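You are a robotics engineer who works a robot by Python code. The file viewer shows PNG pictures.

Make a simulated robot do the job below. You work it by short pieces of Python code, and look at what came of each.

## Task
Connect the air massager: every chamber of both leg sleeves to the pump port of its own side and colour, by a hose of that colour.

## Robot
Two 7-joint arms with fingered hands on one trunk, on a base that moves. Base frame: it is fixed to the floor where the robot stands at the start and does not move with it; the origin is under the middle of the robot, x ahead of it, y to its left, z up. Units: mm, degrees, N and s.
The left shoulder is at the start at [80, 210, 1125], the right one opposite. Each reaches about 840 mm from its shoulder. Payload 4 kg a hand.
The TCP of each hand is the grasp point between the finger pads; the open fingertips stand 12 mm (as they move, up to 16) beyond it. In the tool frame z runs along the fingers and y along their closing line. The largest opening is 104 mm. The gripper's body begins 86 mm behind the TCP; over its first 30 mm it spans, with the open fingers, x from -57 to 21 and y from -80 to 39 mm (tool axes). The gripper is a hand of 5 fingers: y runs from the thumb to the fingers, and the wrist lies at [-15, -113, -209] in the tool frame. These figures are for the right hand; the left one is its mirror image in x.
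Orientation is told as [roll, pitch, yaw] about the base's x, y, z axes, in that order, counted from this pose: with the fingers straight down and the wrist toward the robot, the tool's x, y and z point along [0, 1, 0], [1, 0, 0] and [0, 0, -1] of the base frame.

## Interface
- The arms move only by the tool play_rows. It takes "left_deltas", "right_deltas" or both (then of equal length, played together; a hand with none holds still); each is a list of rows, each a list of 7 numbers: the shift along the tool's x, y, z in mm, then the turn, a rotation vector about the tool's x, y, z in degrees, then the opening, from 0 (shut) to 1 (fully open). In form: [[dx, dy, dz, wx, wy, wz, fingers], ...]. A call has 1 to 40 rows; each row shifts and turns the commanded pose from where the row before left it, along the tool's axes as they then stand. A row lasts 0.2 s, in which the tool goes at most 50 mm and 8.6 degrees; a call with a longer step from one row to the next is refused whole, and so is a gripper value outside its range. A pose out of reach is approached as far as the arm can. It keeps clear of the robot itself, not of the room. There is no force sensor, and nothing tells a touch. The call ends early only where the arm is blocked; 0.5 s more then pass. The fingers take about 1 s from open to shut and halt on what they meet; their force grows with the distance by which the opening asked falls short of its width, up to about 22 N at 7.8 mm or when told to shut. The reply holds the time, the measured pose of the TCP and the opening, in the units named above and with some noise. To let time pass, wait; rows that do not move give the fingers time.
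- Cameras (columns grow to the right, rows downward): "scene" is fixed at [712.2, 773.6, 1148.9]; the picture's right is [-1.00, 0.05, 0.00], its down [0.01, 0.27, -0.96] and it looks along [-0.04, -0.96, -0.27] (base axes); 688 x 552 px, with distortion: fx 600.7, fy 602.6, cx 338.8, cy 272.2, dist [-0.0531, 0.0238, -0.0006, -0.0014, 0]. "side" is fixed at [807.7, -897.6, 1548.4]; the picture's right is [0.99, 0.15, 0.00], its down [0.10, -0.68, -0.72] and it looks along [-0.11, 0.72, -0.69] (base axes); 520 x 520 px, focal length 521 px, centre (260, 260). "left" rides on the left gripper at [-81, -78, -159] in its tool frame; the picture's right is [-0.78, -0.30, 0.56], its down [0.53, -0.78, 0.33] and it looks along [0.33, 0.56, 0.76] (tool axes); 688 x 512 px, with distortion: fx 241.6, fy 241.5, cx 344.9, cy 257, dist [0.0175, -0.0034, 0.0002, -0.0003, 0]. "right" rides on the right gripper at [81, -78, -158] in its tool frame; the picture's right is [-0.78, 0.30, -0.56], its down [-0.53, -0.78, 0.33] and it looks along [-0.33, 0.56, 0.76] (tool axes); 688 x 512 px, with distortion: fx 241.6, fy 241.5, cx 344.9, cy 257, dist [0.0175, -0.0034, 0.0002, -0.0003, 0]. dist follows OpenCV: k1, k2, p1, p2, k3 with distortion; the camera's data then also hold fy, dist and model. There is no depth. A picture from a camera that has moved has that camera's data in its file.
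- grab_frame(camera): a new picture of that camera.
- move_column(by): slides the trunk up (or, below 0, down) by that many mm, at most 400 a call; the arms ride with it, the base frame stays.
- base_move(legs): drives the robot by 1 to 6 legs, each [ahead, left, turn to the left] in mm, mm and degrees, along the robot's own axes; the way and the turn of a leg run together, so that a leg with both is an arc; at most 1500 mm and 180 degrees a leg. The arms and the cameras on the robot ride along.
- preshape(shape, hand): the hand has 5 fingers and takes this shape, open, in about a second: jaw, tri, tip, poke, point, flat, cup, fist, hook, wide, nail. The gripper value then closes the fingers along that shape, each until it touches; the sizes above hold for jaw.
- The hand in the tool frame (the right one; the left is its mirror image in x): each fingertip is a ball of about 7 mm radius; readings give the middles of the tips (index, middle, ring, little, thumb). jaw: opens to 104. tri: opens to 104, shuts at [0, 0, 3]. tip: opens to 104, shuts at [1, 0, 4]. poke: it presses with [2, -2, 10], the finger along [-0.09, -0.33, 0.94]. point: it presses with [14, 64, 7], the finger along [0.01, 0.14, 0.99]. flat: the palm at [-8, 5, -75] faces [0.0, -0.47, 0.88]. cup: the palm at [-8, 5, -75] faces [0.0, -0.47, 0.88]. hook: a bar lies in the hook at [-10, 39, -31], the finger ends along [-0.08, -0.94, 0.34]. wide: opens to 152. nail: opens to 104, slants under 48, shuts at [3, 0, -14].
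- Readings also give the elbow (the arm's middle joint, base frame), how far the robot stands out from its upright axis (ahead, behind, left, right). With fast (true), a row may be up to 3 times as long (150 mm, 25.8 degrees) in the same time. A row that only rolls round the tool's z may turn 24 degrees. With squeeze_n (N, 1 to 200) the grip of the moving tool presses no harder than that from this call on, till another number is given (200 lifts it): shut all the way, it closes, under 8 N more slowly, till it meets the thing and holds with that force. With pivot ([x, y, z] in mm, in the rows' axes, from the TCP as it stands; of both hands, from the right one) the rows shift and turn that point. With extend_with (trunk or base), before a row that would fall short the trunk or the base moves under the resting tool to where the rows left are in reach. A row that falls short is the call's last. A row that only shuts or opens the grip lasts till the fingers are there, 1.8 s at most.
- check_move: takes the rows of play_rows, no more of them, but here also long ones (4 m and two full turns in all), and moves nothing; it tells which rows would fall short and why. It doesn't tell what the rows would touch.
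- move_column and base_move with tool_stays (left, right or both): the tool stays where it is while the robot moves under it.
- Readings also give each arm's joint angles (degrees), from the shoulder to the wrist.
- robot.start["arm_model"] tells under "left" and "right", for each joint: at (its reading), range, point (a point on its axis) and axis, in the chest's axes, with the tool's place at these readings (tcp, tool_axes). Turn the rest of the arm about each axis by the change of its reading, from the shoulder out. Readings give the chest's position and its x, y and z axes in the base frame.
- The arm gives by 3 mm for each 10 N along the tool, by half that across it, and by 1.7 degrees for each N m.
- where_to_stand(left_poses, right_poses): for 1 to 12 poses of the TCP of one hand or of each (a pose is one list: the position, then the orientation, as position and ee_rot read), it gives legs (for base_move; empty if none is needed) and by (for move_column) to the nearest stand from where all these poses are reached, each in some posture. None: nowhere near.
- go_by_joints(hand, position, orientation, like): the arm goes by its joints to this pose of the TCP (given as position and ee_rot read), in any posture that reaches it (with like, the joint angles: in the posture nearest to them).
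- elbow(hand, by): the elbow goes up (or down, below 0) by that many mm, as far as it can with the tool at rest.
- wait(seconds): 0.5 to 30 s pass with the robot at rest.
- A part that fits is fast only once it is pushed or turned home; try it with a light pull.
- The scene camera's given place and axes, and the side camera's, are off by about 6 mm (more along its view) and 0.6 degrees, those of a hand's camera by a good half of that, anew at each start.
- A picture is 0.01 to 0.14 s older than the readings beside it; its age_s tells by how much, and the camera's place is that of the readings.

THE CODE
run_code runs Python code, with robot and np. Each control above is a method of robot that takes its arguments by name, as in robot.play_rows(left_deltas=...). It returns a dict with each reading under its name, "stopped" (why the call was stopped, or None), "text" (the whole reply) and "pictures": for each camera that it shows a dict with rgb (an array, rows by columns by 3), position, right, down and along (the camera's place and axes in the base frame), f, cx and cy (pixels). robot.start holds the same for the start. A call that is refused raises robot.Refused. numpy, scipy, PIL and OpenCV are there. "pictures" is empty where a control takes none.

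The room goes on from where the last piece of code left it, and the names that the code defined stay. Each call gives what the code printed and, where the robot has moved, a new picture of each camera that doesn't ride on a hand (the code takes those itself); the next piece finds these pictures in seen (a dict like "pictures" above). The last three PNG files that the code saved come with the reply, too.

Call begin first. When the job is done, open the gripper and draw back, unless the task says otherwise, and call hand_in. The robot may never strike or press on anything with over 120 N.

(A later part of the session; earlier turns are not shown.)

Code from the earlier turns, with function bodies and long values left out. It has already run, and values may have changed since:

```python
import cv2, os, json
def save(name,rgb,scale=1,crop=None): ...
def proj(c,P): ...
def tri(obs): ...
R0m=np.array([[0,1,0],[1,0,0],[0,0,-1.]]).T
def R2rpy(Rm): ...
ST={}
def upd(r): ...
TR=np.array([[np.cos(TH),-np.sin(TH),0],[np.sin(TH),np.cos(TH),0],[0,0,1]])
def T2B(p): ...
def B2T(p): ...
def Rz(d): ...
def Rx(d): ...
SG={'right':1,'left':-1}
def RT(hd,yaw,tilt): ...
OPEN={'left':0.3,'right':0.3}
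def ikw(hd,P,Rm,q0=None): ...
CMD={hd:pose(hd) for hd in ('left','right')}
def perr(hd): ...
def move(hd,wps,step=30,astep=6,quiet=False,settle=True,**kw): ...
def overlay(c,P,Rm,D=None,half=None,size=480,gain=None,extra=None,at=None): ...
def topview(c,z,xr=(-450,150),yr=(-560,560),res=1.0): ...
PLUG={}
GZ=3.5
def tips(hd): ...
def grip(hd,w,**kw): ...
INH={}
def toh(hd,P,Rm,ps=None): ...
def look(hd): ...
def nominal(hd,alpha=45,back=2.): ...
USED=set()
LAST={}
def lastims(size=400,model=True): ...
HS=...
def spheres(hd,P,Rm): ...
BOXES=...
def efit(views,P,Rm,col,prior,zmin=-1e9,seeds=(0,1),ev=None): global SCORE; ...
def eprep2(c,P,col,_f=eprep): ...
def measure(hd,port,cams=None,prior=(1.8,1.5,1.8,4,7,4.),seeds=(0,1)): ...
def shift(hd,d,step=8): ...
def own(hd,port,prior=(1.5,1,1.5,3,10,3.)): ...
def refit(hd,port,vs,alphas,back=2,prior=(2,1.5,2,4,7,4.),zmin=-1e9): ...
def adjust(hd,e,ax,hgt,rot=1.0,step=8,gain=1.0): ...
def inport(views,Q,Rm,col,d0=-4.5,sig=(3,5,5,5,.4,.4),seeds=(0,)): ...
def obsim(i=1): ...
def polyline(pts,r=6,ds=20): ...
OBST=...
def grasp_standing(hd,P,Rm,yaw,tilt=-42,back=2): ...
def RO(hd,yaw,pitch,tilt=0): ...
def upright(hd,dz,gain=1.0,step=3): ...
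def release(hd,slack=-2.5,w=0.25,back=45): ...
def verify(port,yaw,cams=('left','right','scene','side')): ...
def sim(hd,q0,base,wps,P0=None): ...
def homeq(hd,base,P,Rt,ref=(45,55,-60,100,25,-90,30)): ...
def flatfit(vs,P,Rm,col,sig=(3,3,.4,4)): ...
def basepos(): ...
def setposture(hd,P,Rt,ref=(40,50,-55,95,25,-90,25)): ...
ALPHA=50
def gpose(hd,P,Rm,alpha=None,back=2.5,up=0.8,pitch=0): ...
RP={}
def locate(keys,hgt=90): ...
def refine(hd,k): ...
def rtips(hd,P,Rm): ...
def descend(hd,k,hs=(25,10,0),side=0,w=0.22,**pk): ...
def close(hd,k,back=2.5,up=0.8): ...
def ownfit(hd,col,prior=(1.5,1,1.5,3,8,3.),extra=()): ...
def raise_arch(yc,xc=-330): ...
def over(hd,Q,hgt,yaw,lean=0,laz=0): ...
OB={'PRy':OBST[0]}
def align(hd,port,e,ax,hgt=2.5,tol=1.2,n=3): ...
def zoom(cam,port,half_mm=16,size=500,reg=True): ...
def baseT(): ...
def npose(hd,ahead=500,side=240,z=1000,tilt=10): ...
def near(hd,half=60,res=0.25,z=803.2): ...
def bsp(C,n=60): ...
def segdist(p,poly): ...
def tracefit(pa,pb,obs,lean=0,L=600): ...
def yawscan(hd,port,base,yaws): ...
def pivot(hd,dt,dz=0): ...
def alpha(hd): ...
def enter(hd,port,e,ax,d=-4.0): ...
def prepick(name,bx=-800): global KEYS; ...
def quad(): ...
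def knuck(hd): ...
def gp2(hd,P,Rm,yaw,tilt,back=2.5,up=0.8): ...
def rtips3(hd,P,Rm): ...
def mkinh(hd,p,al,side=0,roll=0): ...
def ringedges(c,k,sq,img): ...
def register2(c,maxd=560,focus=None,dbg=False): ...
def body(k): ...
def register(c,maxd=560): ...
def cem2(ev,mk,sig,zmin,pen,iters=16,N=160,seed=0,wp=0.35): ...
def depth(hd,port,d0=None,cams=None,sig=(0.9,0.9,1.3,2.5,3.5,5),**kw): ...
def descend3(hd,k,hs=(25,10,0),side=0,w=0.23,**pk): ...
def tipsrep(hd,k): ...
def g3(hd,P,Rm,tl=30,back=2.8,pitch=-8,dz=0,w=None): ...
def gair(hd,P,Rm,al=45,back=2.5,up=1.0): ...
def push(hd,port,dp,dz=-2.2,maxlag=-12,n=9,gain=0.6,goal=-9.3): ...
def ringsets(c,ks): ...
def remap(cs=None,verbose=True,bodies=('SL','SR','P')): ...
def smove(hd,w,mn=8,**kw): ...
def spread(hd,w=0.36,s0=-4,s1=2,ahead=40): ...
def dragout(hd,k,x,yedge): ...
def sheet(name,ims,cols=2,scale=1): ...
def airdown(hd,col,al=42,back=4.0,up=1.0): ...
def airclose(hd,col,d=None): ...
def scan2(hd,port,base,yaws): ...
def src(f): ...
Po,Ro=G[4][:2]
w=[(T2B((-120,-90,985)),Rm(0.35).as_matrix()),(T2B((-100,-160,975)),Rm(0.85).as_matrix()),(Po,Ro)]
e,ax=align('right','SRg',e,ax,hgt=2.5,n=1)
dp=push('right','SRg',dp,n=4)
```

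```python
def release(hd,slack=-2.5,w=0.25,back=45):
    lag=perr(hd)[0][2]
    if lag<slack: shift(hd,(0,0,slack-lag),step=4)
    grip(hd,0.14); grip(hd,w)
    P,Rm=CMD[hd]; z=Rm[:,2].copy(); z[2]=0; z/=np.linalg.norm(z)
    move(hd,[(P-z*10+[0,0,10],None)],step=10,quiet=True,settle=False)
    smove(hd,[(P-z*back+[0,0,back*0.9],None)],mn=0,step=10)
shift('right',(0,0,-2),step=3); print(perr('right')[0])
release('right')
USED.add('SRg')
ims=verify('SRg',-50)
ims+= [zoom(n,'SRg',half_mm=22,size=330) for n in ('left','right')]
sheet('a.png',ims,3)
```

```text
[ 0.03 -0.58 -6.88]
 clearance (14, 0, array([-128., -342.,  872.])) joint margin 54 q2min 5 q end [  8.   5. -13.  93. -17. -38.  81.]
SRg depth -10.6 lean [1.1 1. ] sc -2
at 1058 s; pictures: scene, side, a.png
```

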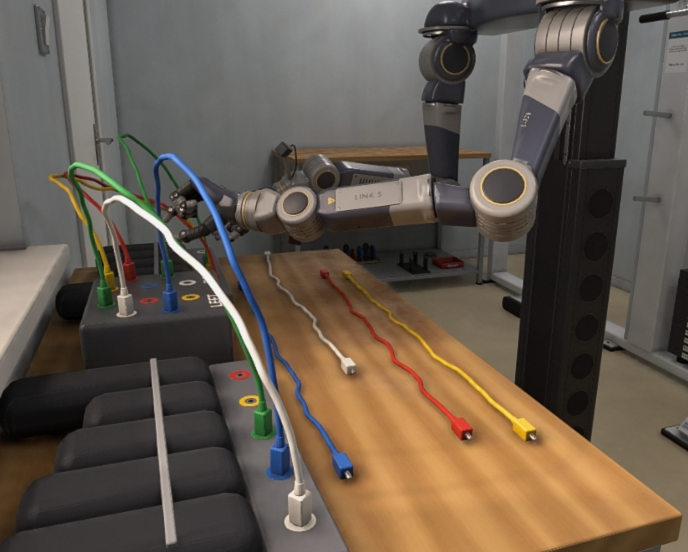

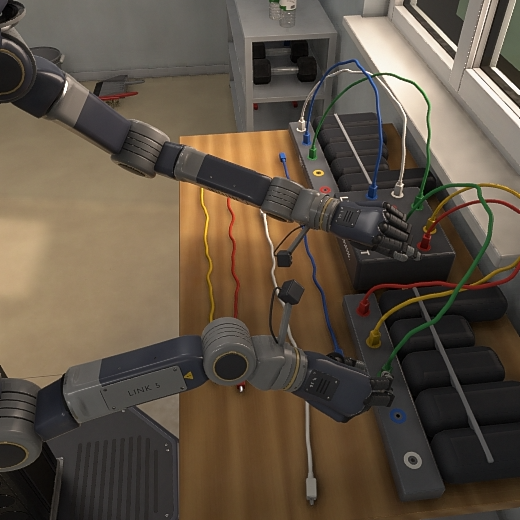

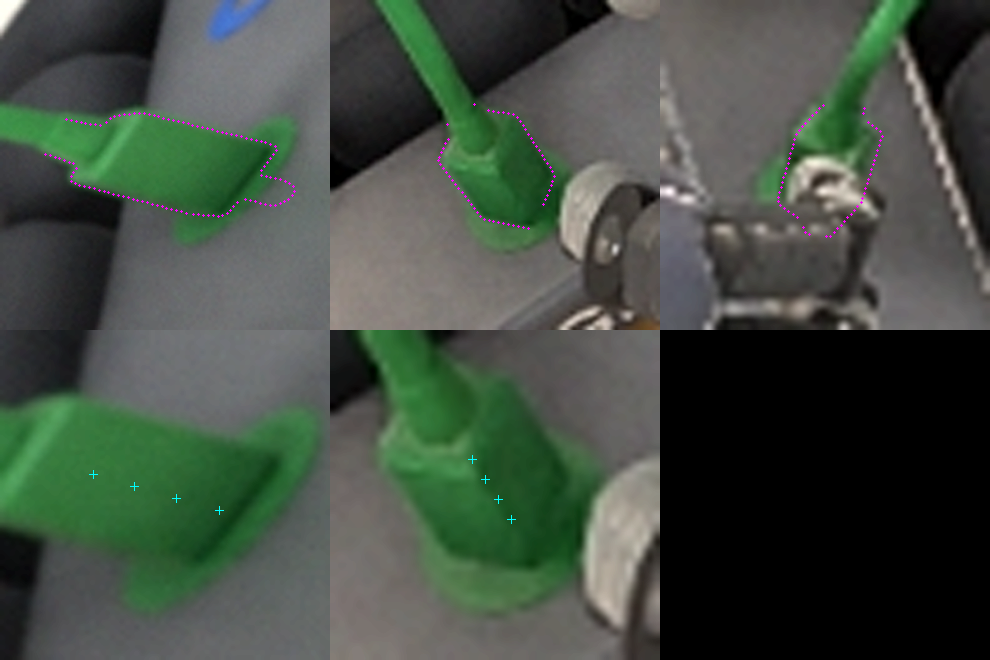

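```python
OBS_SRg=(Po,Ro)
smove('right',[(T2B((-200,-400,950)),RT('right',-25,-30))])
smove('left',[w[1],w[0],(T2B((-190,0,1000)),RT('left',20,-15))])
smove('right',[npose('right',ahead=480)])
smove('left',[npose('left',ahead=480)])
robot.preshape(shape='tip',hand='right'); OPEN['right']=1; grip('right',0.22)
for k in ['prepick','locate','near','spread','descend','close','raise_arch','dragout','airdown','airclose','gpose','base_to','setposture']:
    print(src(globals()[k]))
save('a.png',topview(look('side'),803))
```

```text
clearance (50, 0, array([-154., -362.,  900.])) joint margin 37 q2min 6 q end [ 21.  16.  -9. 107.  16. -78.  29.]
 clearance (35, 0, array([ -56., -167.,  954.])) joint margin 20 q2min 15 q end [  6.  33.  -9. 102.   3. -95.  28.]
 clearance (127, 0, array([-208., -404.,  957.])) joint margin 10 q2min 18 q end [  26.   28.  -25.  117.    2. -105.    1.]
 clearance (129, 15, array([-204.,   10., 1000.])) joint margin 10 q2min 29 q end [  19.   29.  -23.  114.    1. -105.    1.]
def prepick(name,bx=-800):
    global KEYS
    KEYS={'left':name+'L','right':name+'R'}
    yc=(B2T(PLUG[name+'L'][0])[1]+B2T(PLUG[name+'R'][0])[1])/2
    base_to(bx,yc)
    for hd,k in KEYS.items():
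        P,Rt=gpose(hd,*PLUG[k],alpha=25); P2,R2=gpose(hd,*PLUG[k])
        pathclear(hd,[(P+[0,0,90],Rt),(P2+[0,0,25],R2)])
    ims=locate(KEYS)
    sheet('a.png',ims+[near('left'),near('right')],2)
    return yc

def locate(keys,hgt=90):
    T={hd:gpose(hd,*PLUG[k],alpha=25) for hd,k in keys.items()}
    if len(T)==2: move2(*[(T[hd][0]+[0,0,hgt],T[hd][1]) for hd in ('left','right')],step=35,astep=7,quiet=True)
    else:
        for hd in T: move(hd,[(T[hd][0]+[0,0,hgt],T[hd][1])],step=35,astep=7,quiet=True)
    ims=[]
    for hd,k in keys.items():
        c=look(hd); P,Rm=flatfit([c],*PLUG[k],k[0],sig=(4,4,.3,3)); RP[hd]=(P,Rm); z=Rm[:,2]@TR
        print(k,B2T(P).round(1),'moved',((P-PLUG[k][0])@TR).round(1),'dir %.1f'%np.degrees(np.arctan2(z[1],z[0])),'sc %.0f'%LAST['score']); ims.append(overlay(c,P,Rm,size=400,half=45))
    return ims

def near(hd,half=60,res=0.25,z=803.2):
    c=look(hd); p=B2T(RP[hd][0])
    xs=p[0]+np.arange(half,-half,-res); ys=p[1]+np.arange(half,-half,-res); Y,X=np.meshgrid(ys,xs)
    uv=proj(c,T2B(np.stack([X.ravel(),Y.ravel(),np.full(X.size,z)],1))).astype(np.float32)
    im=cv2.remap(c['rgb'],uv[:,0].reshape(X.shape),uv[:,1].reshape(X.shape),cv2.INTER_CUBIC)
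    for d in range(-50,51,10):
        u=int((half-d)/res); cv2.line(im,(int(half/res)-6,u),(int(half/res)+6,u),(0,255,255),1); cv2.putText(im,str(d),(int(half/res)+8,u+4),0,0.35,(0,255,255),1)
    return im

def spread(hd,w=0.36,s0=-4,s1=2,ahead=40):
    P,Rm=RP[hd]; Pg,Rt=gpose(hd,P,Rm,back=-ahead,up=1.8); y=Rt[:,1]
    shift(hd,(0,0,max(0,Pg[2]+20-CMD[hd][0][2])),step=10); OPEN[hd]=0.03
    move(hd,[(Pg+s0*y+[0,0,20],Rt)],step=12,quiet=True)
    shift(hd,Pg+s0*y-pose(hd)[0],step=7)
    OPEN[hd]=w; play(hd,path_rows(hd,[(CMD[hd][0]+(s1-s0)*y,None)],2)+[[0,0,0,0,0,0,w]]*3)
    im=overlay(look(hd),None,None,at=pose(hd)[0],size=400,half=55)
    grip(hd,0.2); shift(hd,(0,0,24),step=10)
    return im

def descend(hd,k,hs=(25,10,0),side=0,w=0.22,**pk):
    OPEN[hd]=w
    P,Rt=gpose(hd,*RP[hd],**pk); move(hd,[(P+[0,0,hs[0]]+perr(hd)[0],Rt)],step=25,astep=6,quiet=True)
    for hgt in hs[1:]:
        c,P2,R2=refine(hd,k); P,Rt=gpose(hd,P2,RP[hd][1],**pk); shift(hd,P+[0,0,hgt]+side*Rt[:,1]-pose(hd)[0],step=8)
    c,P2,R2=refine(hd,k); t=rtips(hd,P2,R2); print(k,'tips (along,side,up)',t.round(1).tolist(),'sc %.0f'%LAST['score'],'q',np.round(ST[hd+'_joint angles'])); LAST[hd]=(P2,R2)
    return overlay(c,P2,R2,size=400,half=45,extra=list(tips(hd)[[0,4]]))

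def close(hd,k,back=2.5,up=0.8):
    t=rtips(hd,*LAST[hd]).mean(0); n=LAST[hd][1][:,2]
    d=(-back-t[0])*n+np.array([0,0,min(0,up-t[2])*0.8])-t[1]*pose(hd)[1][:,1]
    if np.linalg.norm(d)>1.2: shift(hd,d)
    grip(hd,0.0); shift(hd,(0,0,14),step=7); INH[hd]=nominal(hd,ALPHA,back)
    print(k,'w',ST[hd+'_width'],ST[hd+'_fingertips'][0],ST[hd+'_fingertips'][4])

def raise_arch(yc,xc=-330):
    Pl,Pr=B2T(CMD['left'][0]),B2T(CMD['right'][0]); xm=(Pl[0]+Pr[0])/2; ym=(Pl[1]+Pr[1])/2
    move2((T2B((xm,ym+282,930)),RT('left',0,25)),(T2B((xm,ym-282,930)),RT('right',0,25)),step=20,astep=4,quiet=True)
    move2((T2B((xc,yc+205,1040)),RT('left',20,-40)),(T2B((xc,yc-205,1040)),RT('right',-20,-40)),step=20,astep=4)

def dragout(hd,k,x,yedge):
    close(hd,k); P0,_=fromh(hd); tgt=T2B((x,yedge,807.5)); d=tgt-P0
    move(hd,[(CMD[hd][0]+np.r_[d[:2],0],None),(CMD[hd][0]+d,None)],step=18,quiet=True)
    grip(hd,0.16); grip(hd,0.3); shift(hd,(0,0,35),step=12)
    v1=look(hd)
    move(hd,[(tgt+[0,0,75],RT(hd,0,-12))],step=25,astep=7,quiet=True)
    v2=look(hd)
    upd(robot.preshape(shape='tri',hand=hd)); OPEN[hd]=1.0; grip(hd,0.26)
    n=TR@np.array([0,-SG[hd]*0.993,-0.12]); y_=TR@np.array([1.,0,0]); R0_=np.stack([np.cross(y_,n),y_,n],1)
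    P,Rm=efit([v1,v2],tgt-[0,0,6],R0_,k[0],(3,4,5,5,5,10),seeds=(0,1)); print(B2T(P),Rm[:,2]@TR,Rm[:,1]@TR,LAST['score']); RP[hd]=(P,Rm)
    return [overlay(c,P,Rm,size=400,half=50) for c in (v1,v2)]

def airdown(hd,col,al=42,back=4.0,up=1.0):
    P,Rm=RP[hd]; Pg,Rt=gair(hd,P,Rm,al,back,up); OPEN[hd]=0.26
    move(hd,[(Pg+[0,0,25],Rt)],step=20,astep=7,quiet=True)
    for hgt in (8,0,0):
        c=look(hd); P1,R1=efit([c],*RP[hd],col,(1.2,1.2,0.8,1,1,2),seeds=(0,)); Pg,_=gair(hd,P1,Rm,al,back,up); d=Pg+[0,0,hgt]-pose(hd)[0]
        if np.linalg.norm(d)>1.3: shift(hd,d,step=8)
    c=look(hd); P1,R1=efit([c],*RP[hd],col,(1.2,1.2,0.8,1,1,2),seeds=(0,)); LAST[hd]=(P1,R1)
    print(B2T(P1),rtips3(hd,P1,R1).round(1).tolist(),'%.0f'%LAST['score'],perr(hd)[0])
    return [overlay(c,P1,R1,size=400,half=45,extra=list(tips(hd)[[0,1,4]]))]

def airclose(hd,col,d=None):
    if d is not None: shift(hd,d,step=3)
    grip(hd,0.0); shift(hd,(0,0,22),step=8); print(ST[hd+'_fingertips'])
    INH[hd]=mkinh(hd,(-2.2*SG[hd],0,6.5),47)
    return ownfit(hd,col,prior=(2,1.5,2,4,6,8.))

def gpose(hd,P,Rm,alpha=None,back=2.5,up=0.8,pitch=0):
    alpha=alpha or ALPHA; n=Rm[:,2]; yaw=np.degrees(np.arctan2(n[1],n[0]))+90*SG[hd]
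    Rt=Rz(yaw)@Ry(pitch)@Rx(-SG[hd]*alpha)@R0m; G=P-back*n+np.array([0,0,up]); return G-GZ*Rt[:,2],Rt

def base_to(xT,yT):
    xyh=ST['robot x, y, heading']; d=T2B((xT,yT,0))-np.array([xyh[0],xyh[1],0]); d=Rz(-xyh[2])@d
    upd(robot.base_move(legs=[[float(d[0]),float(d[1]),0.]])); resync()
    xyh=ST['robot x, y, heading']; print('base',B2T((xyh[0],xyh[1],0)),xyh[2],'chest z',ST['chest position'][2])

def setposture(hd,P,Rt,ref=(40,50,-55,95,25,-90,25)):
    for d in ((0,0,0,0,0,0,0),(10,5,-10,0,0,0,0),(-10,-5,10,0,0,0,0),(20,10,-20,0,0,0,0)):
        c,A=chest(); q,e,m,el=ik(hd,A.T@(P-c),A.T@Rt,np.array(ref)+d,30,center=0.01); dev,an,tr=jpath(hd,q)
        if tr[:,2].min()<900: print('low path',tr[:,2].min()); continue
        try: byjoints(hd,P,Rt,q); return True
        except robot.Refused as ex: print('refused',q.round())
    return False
at 1071 s; pictures: scene, side, a.png
```

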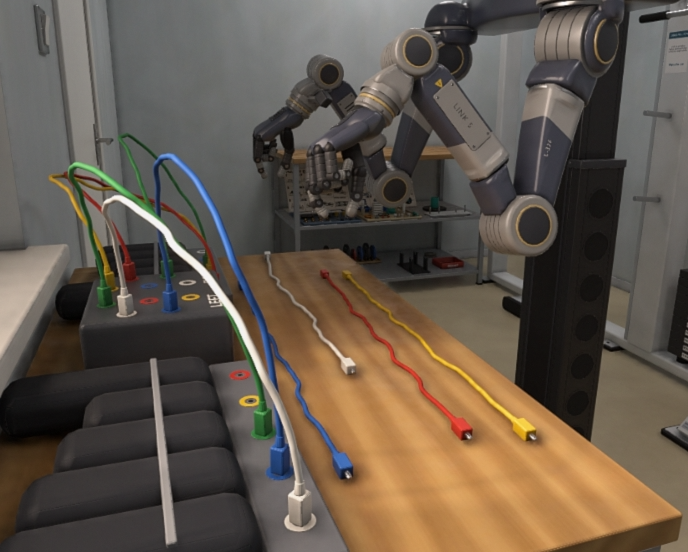

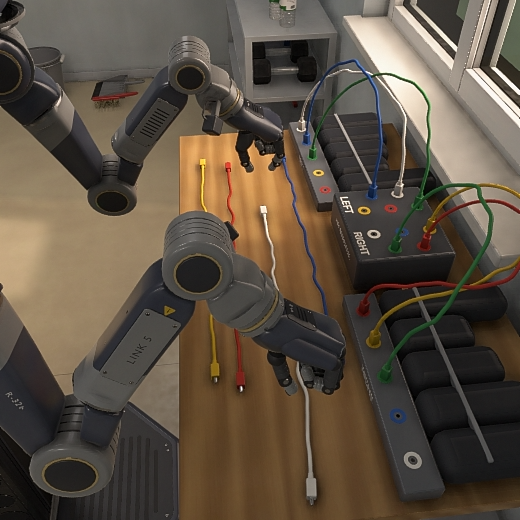

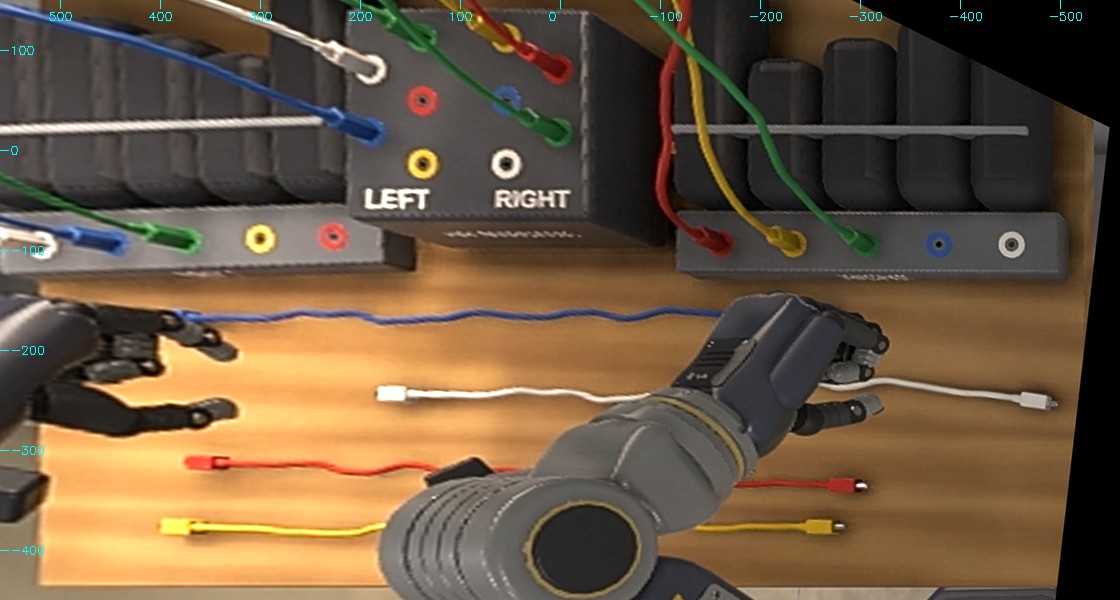

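```python
sc_=look('scene'); sd_=look('side')
obs=[(sc_,[(160,215),(145,185),(128,160),(121,138),(135,141),(160,163),(185,195),(203,228)]),
     (sd_,[(405,225),(415,205),(440,188),(475,184),(490,200),(488,240),(460,285),(430,325),(400,348)])]
X=tracefit('PRg','SRg',obs,lean=25)
OB['PRg']=polyline(X,r=7); OBST[:]=list(OB.values())
ims=[]
for c in (sc_,sd_):
    im=c['rgb'].copy()
    for k in OB:
        for p in proj(c,T2B(OB[k][0])): cv2.circle(im,(int(p[0]),int(p[1])),1,(255,0,255),-1)
    ims.append(im)
sheet('a.png',[ims[0][100:450,20:370],ims[1][50:400,170:520]],2,2)
INH['left']=nominal('left',47,2.5); INH['right']=nominal('right',47,2.5)
scan2('left','PRb',(-738,-190),[40,50,60,70,80,90])
scan2('right','SRb',(-738,-190),[-70,-60,-50,-40,-30])
```

```text
cost 8.9 [[-23.0, -84.0, 912.0], [-10.0, -102.0, 1006.0], [24.0, -138.0, 1067.0], [41.0, -199.0, 1092.0], [20.0, -270.0, 1084.0], [-25.0, -318.0, 1043.0], [-72.0, -340.0, 969.0], [-102.0, -324.0, 882.0]]
  PRb 40 hose 13 (PLb,8) box 7 (5) ik err 0.0 margin 52 [  8.  43. -24.  54.   7. -41.  68.]
  PRb 50 hose 18 (PRg,1) box 7 (5) ik err 0.0 margin 53 [  1.  42. -18.  55. -11. -45.  85.]
  PRb 60 hose 12 (PRg,2) box 7 (5) ik err 0.0 margin 51 [ -6.  42. -11.  53. -26. -50.  99.]
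  PRb 70 hose 4 (PRg,2) box 7 (5) ik err 0.0 margin 46 [-13.  45.  -5.  48. -38. -56. 112.]
  PRb 80 hose -3 (PRg,2) box 7 (5) ik err 0.0 margin 38 [-18.  50.   0.  40. -49. -62. 124.]
  PRb 90 hose -8 (PRg,2) box 7 (5) ik err 0.0 margin 26 [-21.  57.   2.  28. -55. -68. 137.]
  SRb -70 hose 35 (PRg,1) box 13 (4) ik err 0.0 margin 60 [  1.  17. -11.  78. -36. -55. 108.]
  SRb -60 hose 38 (PRg,1) box 12 (4) ik err 0.0 margin 67 [ 11.  16. -17.  80. -24. -47.  92.]
  SRb -50 hose 40 (PRg,1) box 7 (3) ik err 0.0 margin 67 [ 20.  16. -21.  80.  -7. -42.  73.]
  SRb -40 hose 43 (PRg,1) box -0 (3) ik err 0.0 margin 68 [ 27.  18. -25.  79.  11. -41.  52.]
  SRb -30 hose 46 (PRg,1) box -7 (3) ik err 0.0 margin 72 [ 33.  21. -28.  75.  30. -42.  33.]
at 1071 s; pictures: a.png
```

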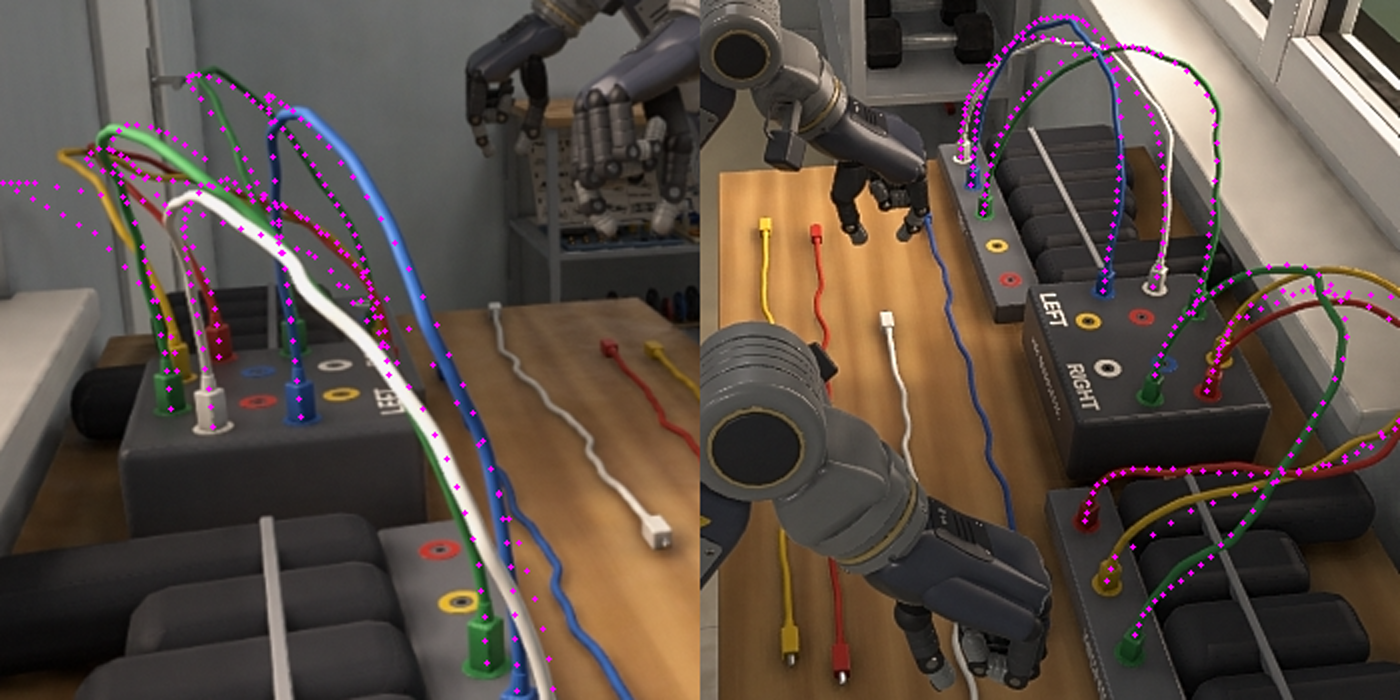

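```python
print(HS, ALPHA, GZ)
ex=[(T2B(o[0]),o[1]) for o in OBST]
for hd,k in (('left','b1L'),('right','b1R')):
    print(k,B2T(PLUG[k][0]).round(),(PLUG[k][1][:,2]@TR).round(2))
    for pt in (-20,-10,0,10,20):
        P,Rt=gpose(hd,*PLUG[k],pitch=pt); C,r=spheres(hd,P,Rt)
        Ct=B2T(C); d=np.full(len(C),1e9)
        for lo,hi in BOXES[1:]:
            d=np.minimum(d,np.linalg.norm(np.maximum(0,np.maximum(np.array(lo)-Ct,Ct-np.array(hi))),axis=1)-r)
        dh=np.array([(np.linalg.norm(C[:,None]-C2[None],axis=2)-r[:,None]-r2[None]).min(1) for C2,r2 in ex]).min(0)
        print(pt,'box',d.round()[:10],'hose',dh.round()[:12])
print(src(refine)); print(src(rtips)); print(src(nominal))
```

```text
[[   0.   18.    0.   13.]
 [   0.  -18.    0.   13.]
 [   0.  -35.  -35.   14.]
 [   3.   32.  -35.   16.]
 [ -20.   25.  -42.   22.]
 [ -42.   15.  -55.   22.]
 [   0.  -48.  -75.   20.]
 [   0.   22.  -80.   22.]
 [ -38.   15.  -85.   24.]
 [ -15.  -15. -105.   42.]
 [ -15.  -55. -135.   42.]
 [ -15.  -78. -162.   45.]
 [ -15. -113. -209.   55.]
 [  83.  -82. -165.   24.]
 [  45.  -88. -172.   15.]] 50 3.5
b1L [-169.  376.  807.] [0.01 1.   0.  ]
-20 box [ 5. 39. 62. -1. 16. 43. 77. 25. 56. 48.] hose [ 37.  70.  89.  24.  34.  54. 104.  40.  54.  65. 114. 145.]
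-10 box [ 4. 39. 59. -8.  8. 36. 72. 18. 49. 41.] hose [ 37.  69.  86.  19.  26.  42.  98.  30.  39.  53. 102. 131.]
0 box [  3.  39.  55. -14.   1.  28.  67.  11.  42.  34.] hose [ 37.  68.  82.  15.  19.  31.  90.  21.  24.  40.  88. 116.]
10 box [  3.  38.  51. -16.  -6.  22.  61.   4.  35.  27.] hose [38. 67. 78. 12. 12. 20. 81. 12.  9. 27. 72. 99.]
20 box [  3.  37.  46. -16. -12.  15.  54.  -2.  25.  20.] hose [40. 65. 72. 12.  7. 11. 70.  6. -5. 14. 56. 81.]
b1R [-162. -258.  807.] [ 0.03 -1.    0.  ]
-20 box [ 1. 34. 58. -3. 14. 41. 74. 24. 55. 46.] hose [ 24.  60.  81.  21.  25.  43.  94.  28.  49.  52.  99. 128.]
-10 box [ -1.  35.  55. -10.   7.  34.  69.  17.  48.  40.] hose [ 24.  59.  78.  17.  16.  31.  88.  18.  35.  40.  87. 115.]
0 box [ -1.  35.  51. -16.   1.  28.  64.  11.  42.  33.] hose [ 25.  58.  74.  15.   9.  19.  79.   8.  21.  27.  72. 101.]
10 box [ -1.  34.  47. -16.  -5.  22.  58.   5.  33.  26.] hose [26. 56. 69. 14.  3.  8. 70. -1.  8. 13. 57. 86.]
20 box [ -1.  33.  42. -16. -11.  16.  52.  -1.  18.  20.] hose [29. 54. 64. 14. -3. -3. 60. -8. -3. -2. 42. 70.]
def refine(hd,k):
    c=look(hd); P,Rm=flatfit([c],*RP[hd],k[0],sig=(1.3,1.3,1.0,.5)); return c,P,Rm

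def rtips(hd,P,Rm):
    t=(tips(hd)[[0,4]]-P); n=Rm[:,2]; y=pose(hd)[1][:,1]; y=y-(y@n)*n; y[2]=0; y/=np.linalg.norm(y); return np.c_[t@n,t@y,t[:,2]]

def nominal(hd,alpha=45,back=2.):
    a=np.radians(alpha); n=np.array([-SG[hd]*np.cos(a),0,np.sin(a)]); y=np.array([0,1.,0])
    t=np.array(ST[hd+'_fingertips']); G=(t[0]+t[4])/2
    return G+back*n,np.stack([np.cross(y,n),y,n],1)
at 1071 s; pictures: none, as the robot has not moved
```

```python
def boxclear(hd,P,Rt):
    C,r=spheres(hd,P,Rt); Ct=B2T(C); d=np.full(len(C),1e9); ex=[(T2B(o[0]),o[1]) for o in OBST]
    for lo,hi in BOXES[1:]:
        d=np.minimum(d,np.linalg.norm(np.maximum(0,np.maximum(np.array(lo)-Ct,Ct-np.array(hi))),axis=1)-r)
    dh=np.array([(np.linalg.norm(C[:,None]-C2[None],axis=2)-r[:,None]-r2[None]).min(1) for C2,r2 in ex]).min(0)
    print('box',d.round()[:10],'hose',dh.round()[:12],'ik',[np.round(x,1) for x in ikw(hd,P,Rt,ST[hd+'_joint angles'])[:3]])
for al,pt in ((10,-10),(15,-12),(20,-15),(10,-15)):
    boxclear('right',*gpose('right',*PLUG['b1R'],alpha=al,pitch=pt))
P,Rt=gpose('right',*PLUG['b1R'],alpha=15,pitch=-12)
smove('right',[(P+[0,0,80]+TR@np.array([-15,0,0]),Rt)])
c=look('right'); P,Rm=flatfit([c],*PLUG['b1R'],'b',sig=(4,4,.3,3)); RP['right']=(P,Rm); print(B2T(P),Rm[:,2]@TR,LAST['score'])
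sheet('a.png',[overlay(c,P,Rm,size=480,half=45),near('right')],2)
```

```text
box [-0. 35. 57.  5. 10. 29. 81. 45. 55. 63.] hose [ 23.  59.  76.  10.  15.  35.  93.  30.  43.  55. 105. 133.] ik [array([  2.5,  22.3, -36.6,  76.6, -22.8, -61.5,  38.7]), np.float64(0.0), np.float64(53.5)]
box [-0. 35. 58.  5. 13. 33. 82. 44. 58. 63.] hose [ 23.  59.  77.  12.  16.  36.  96.  34.  45.  58. 107. 133.] ik [array([ -0. ,  22.7, -37.7,  74.8, -29.3, -63.5,  42.4]), np.float64(0.0), np.float64(51.5)]
box [ 0. 35. 59.  6. 15. 37. 83. 44. 61. 64.] hose [ 23.  59.  79.  15.  19.  38.  99.  39.  49.  62. 108. 136.] ik [array([ -2.8,  22.8, -38.6,  72.4, -36.8, -65.3,  46.9]), np.float64(0.0), np.float64(49.7)]
box [ 0. 35. 60.  8. 14. 32. 84. 48. 58. 66.] hose [ 23.  59.  78.  14.  19.  40.  99.  37.  50.  62. 112. 143.] ik [array([  3.5,  19. , -37.7,  77.9, -29.3, -57. ,  43. ]), np.float64(0.0), np.float64(58.0)]
 clearance (44, 0, array([-177., -255.,  891.])) joint margin 14 q2min 22 q end [  2.  25. -40.  88. -24. -77.  35.]
right T [-177.37 -250.9   890.7 ] rpy [-15.2 -11.7  16.2] w 23.4 q [  0.  26. -39.  88. -25. -78.  35.] elb [-534. -407.  961.]
  err [ 1.03 -3.94  0.41] [ 0.27 -0.23  0.02]
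[-161.69 -259.67  806.99] [ 0.04 -1.    0.  ] 8.91379904419043
at 1073 s; pictures: scene, side, a.png
```

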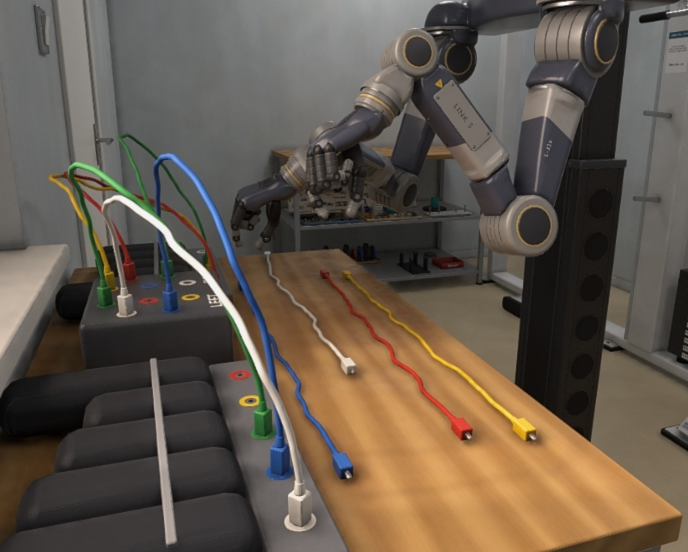

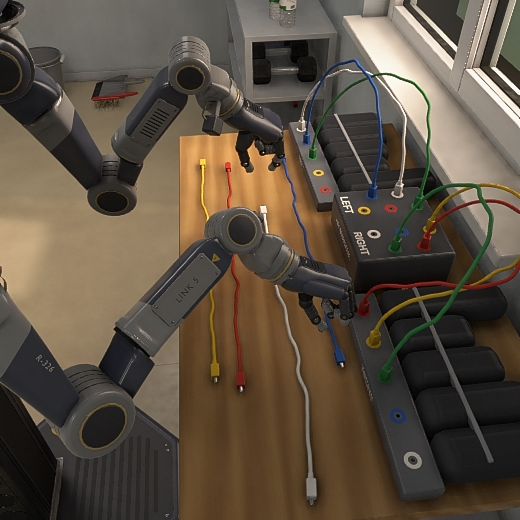

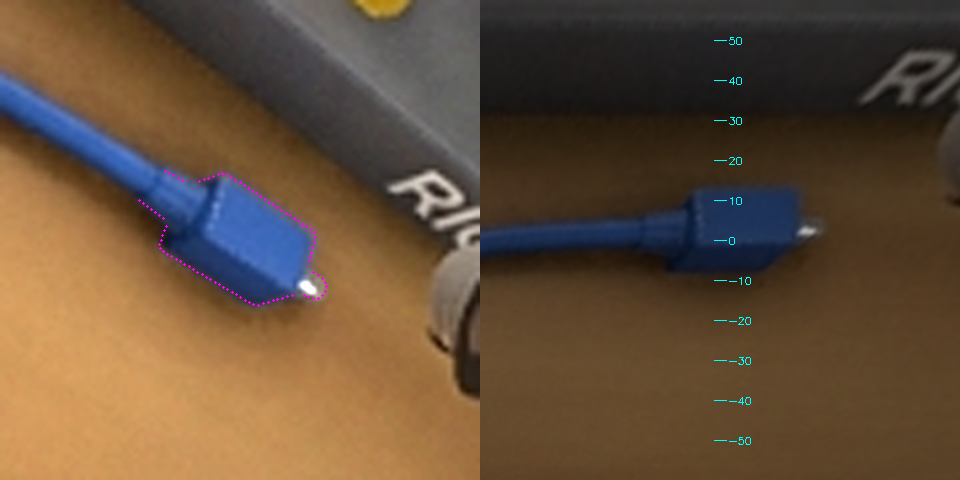

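```python
boxclear('right',*gpose('right',*RP['right'],alpha=10,pitch=-8,up=2.6))
im=descend('right','b1R',hs=(30,12,0),side=-1.0,w=0.2,alpha=10,pitch=-8,up=2.6)
print(perr('right'))
sheet('a.png',[im,look('right')['rgb'][100:500,144:544]],2)
```

```text
box [-1. 35. 57.  5. 11. 29. 81. 45. 55. 63.] hose [ 23.  58.  75.   9.  14.  34.  92.  29.  42.  53. 103. 131.] ik [array([  2.2,  23. , -35.2,  76.9, -19.9, -63. ,  35.3]), np.float64(0.0), np.float64(52.0)]
b1R tips (along,side,up) [[-2.8, 17.1, 7.8], [-2.5, -18.0, 3.7]] sc 4 q [  5.  24. -39.  78. -19. -64.  36.]
(array([ 1.74, -0.36, -3.06]), array([-0.09, -0.03, -0.15]))
at 1076 s; pictures: scene, side, a.png
```

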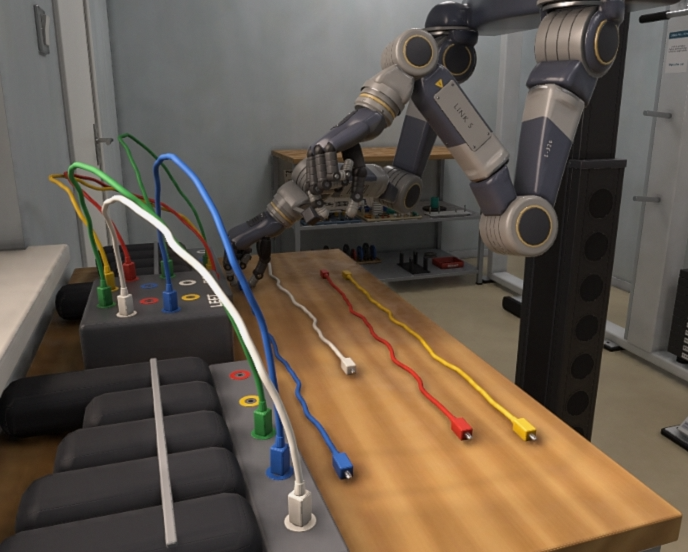

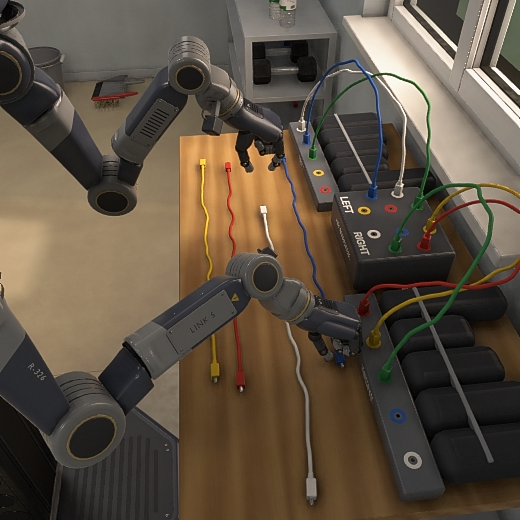

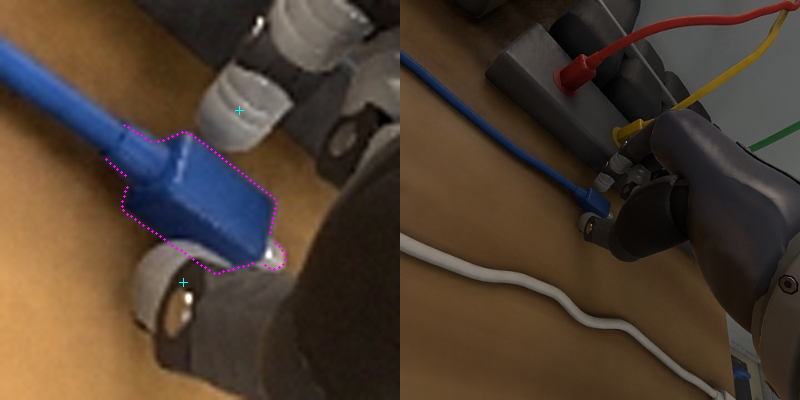

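```python
OPEN['right']=0.17
shift('right',TR@np.array([-2.0,0,-2.0]),step=3)
c,P2,R2=refine('right','b1R'); LAST['right']=(P2,R2); print(rtips('right',P2,R2).round(1),perr('right')[0]@TR,ST['right_width'])
sheet('a.png',[overlay(c,P2,R2,size=400,half=45,extra=list(tips('right')[[0,4]])),overlay(look('side'),None,None,at=P2,size=400,half=40)],2)
```

```text
[[ -3.3  14.1   6.9]
 [ -2.3 -11.8   4.2]] [-0.14 -0.55 -3.16] 19.2
at 1077 s; pictures: scene, side, a.png
```

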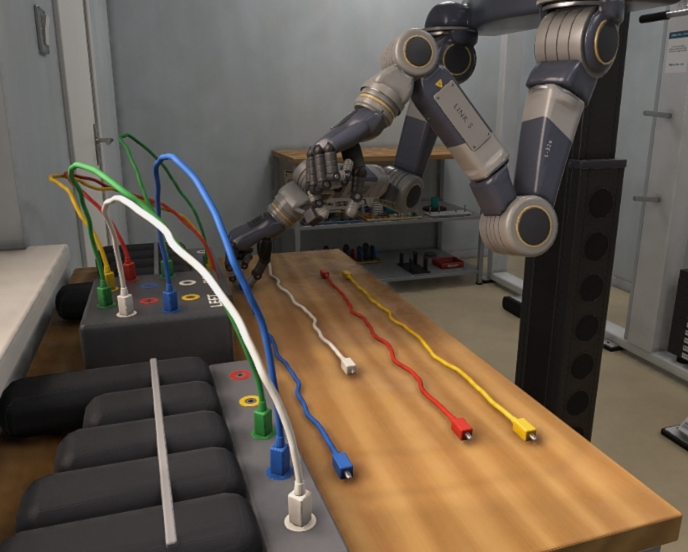

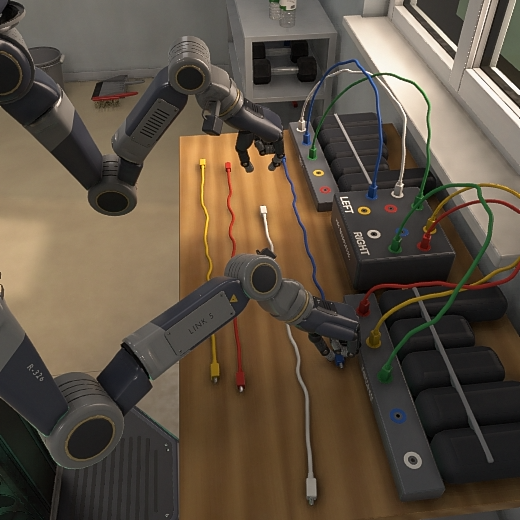

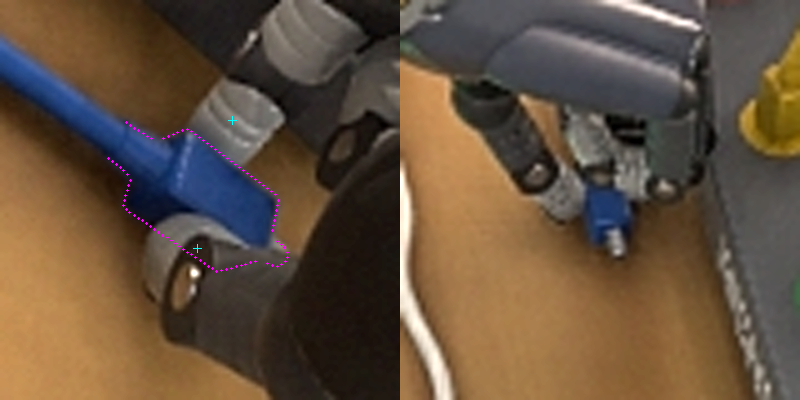

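```python
shift('right',TR@np.array([-2.0,0,-1.0]),step=3)
grip('right',0.0); print(ST['right_width'],perr('right')[0]@TR)
shift('right',TR@np.array([-6,0,8]),step=4)
shift('right',TR@np.array([-30,-20,3]),step=10)
c=look('right')
P,Rm=efit([c],RP['right'][0]+TR@np.array([-38,-20,7]),RP['right'][1],'b',(3,3,4,6,6,10),seeds=(0,1)); INH['right']=toh('right',P,Rm); print(B2T(P),Rm[:,2]@TR,Rm[:,1]@TR,LAST['score'],INH['right'][0])
sheet('a.png',[overlay(c,P,Rm,size=400,half=45),overlay(look('side'),P,Rm,size=400,half=40)],2)
```

```text
13.1 [-0.3  -0.21 -4.06]
[-198.92 -284.49  813.32] [ 0.1  -0.99 -0.02] [-0.98 -0.1  -0.16] 3.4022489306070245 [-2.16  1.52 10.73]
at 1082 s; pictures: scene, side, a.png
```

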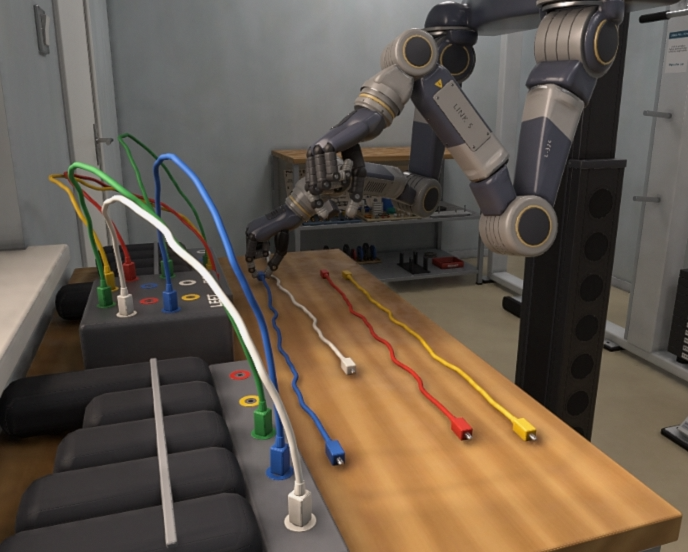

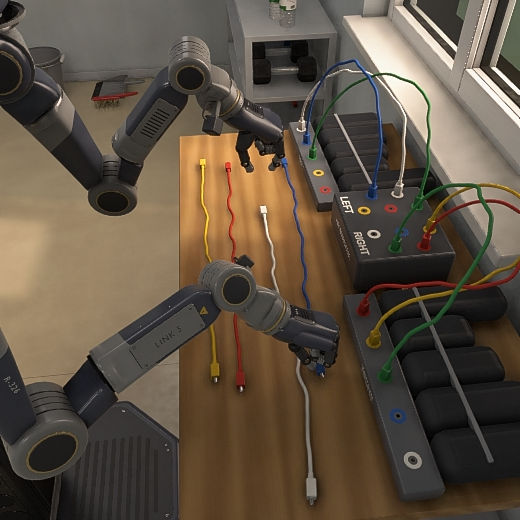

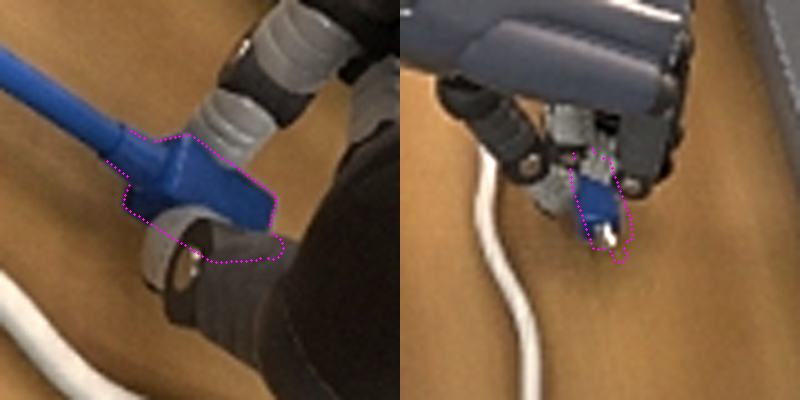

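```python
def dragout2(hd,k,x,yedge,Rt=None):
    tgt=T2B((x,yedge,807.5)); Rt=CMD[hd][1] if Rt is None else Rt; a,b=INH[hd]; Pt=tgt-Rt@a
    move(hd,[(np.r_[Pt[:2],CMD[hd][0][2]+2],Rt),(Pt,None)],step=18,quiet=True)
    grip(hd,0.16); grip(hd,0.3); shift(hd,(0,0,35),step=12)
    v1=look(hd)
    move(hd,[(tgt+[0,0,75],RT(hd,0,-12))],step=25,astep=7,quiet=True)
    v2=look(hd)
    upd(robot.preshape(shape='tri',hand=hd)); OPEN[hd]=1.0; grip(hd,0.26)
    n=TR@np.array([0,-SG[hd]*0.993,-0.12]); y_=TR@np.array([1.,0,0]); R0_=np.stack([np.cross(y_,n),y_,n],1)
    P,Rm=efit([v1,v2],tgt-[0,0,6],R0_,k[0],(3,4,5,5,5,10),seeds=(0,1)); print(B2T(P),Rm[:,2]@TR,Rm[:,1]@TR,LAST['score']); RP[hd]=(P,Rm)
    return [overlay(c,P,Rm,size=400,half=50) for c in (v1,v2)]
t=np.array(ST['right_fingertips']); print(t[[0,4]])
INH['right']=nominal('right',10,2.5); INH['right'][0][2]+=3
Rt=TR@Rz(0)@Rx(-SG['right']*10)@R0m
print(R2rpy(TR.T@Rt),R2rpy(TR.T@CMD['right'][1]))
ims=dragout2('right','b1R',-197,-545,Rt)
sheet('a.png',ims,2)
```

```text
[[ 0.5 11.9  3.1]
 [-0.3 -9.8  2.3]]
[-10.   0.   0.] [-10.    -8.     2.36]
[-196.76 -544.45  798.9 ] [ 0.   -0.99 -0.13] [ 1.    0.   -0.01] 21.883877999835722
at 1094 s; pictures: scene, side, a.png
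```

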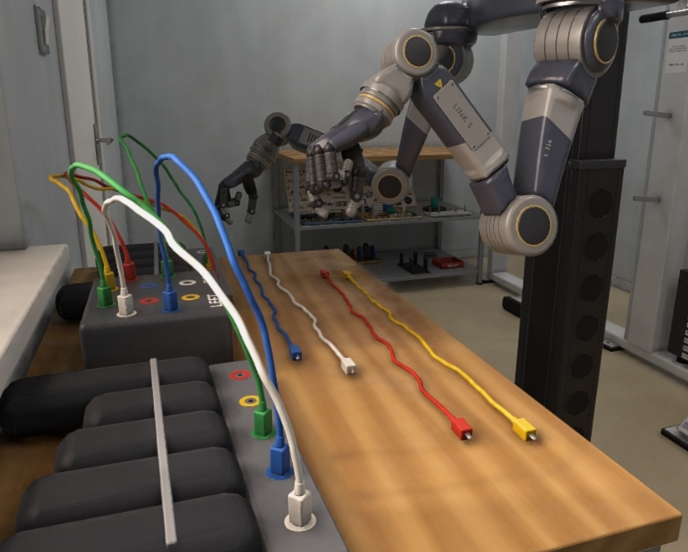

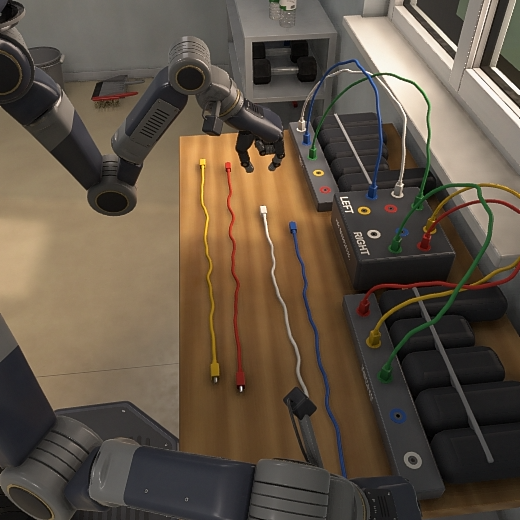

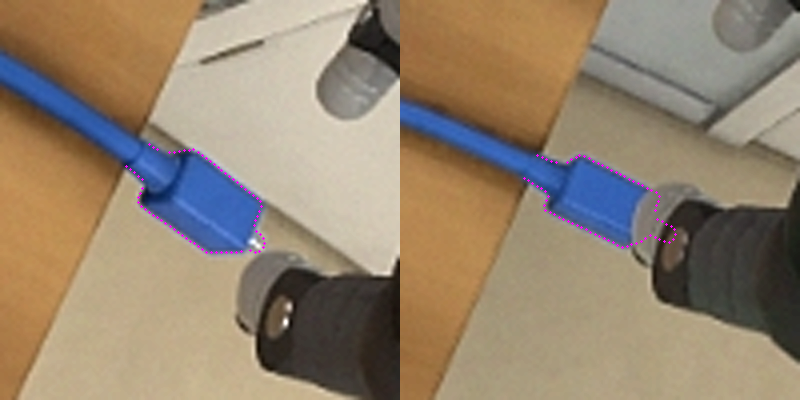

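```python
ims=airdown('right','b')
cs=[look('scene'),look('side')]
P0=tri([(cs[0],(295,353)),(cs[1],(293,228))]); P0=P0[0] if isinstance(P0,tuple) else P0
print(B2T(P0))
P0=np.r_[P0[:2],807.]
P,Rm=flatfit(cs,P0,PLUG['b1L'][1],'b',sig=(4,4,.3,4)); PLUG['b1L']=(P,Rm); print(B2T(P),Rm[:,2]@TR,LAST['score'])
ims+=[overlay(c,P,Rm,size=400) for c in cs]
boxclear('left',*gpose('left',P,Rm))
sheet('a.png',ims,3)
```

```text
[-196.42 -545.07  800.42] [[-9.1, 19.5, -5.4, 796.1], [3.5, 19.2, 5.9, 805.9], [-2.7, -21.5, 0.3, 801.0]] 11 [ 0.86 -1.67 -1.32]
[-186.48   90.55  805.57]
[-186.95   90.79  807.07] [0.03 1.   0.  ] 11.121390174417801
box [ 60.  82. 112.  55.  56.  66. 132.  60.  65.  78.] hose [141. 174. 184. 120. 113. 118. 192. 125. 121. 141. 180. 182.] ik [array([ 10. ,  19.1, -34.8,  71.8, -46.6, -67.2,  15.1]), np.float64(0.0), np.float64(47.8)]
at 1099 s; pictures: scene, side, a.png
```

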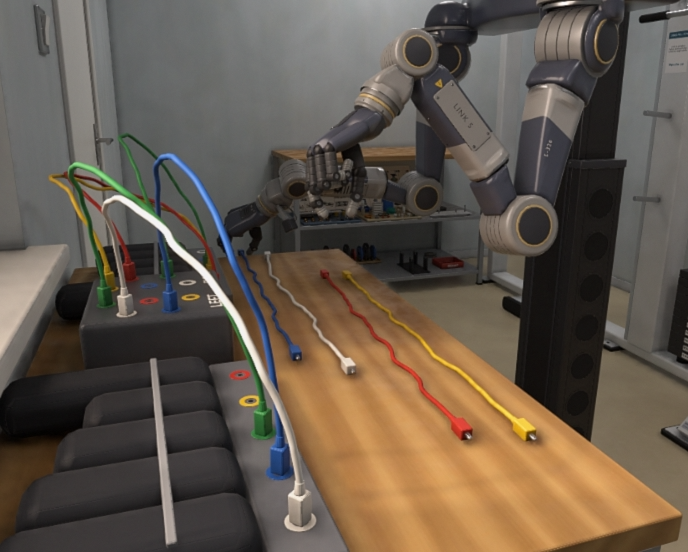

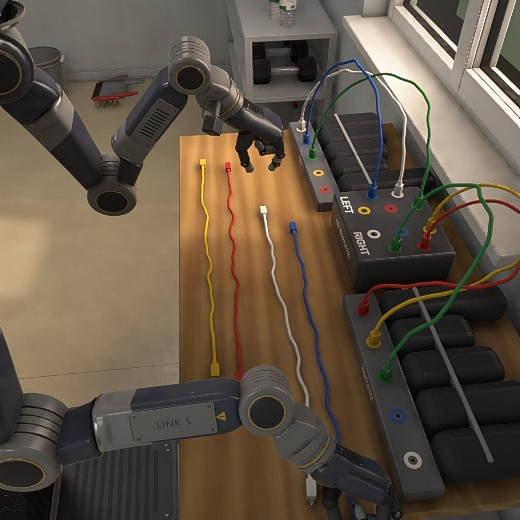

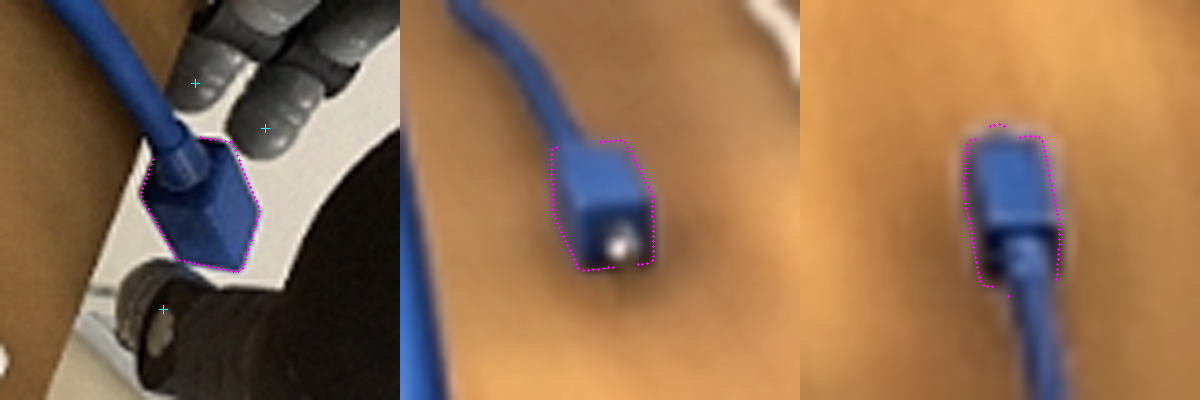

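```python
ims=airclose('right','b')
ims+=locate({'left':'b1L'})
ims.append(descend('left','b1L'))
sheet('a.png',[cv2.resize(i,(400,400)) for i in ims],3)
```

```text
[[9.1, 10.1, 3.6], [-8.4, 10.7, 3.3], [-25.0, -4.5, -66.0], [-37.0, -4.4, -69.4], [-0.1, -13.1, 1.9]]
right inh [-2.1 -0.6  7. ] al 42 side -1 lean [ 0. 82.] sc 6 w 9.3
b1L [-185.1   92.1  807. ] moved [ 1.9  1.3 -0.1] dir 86.8 sc 5
b1L tips (along,side,up) [[0.5, 13.6, 2.1], [-0.9, -22.8, 2.2]] sc -3 q [ 16.  18. -40.  74. -45. -66.  14.]
at 1106 s; pictures: scene, side, a.png
```

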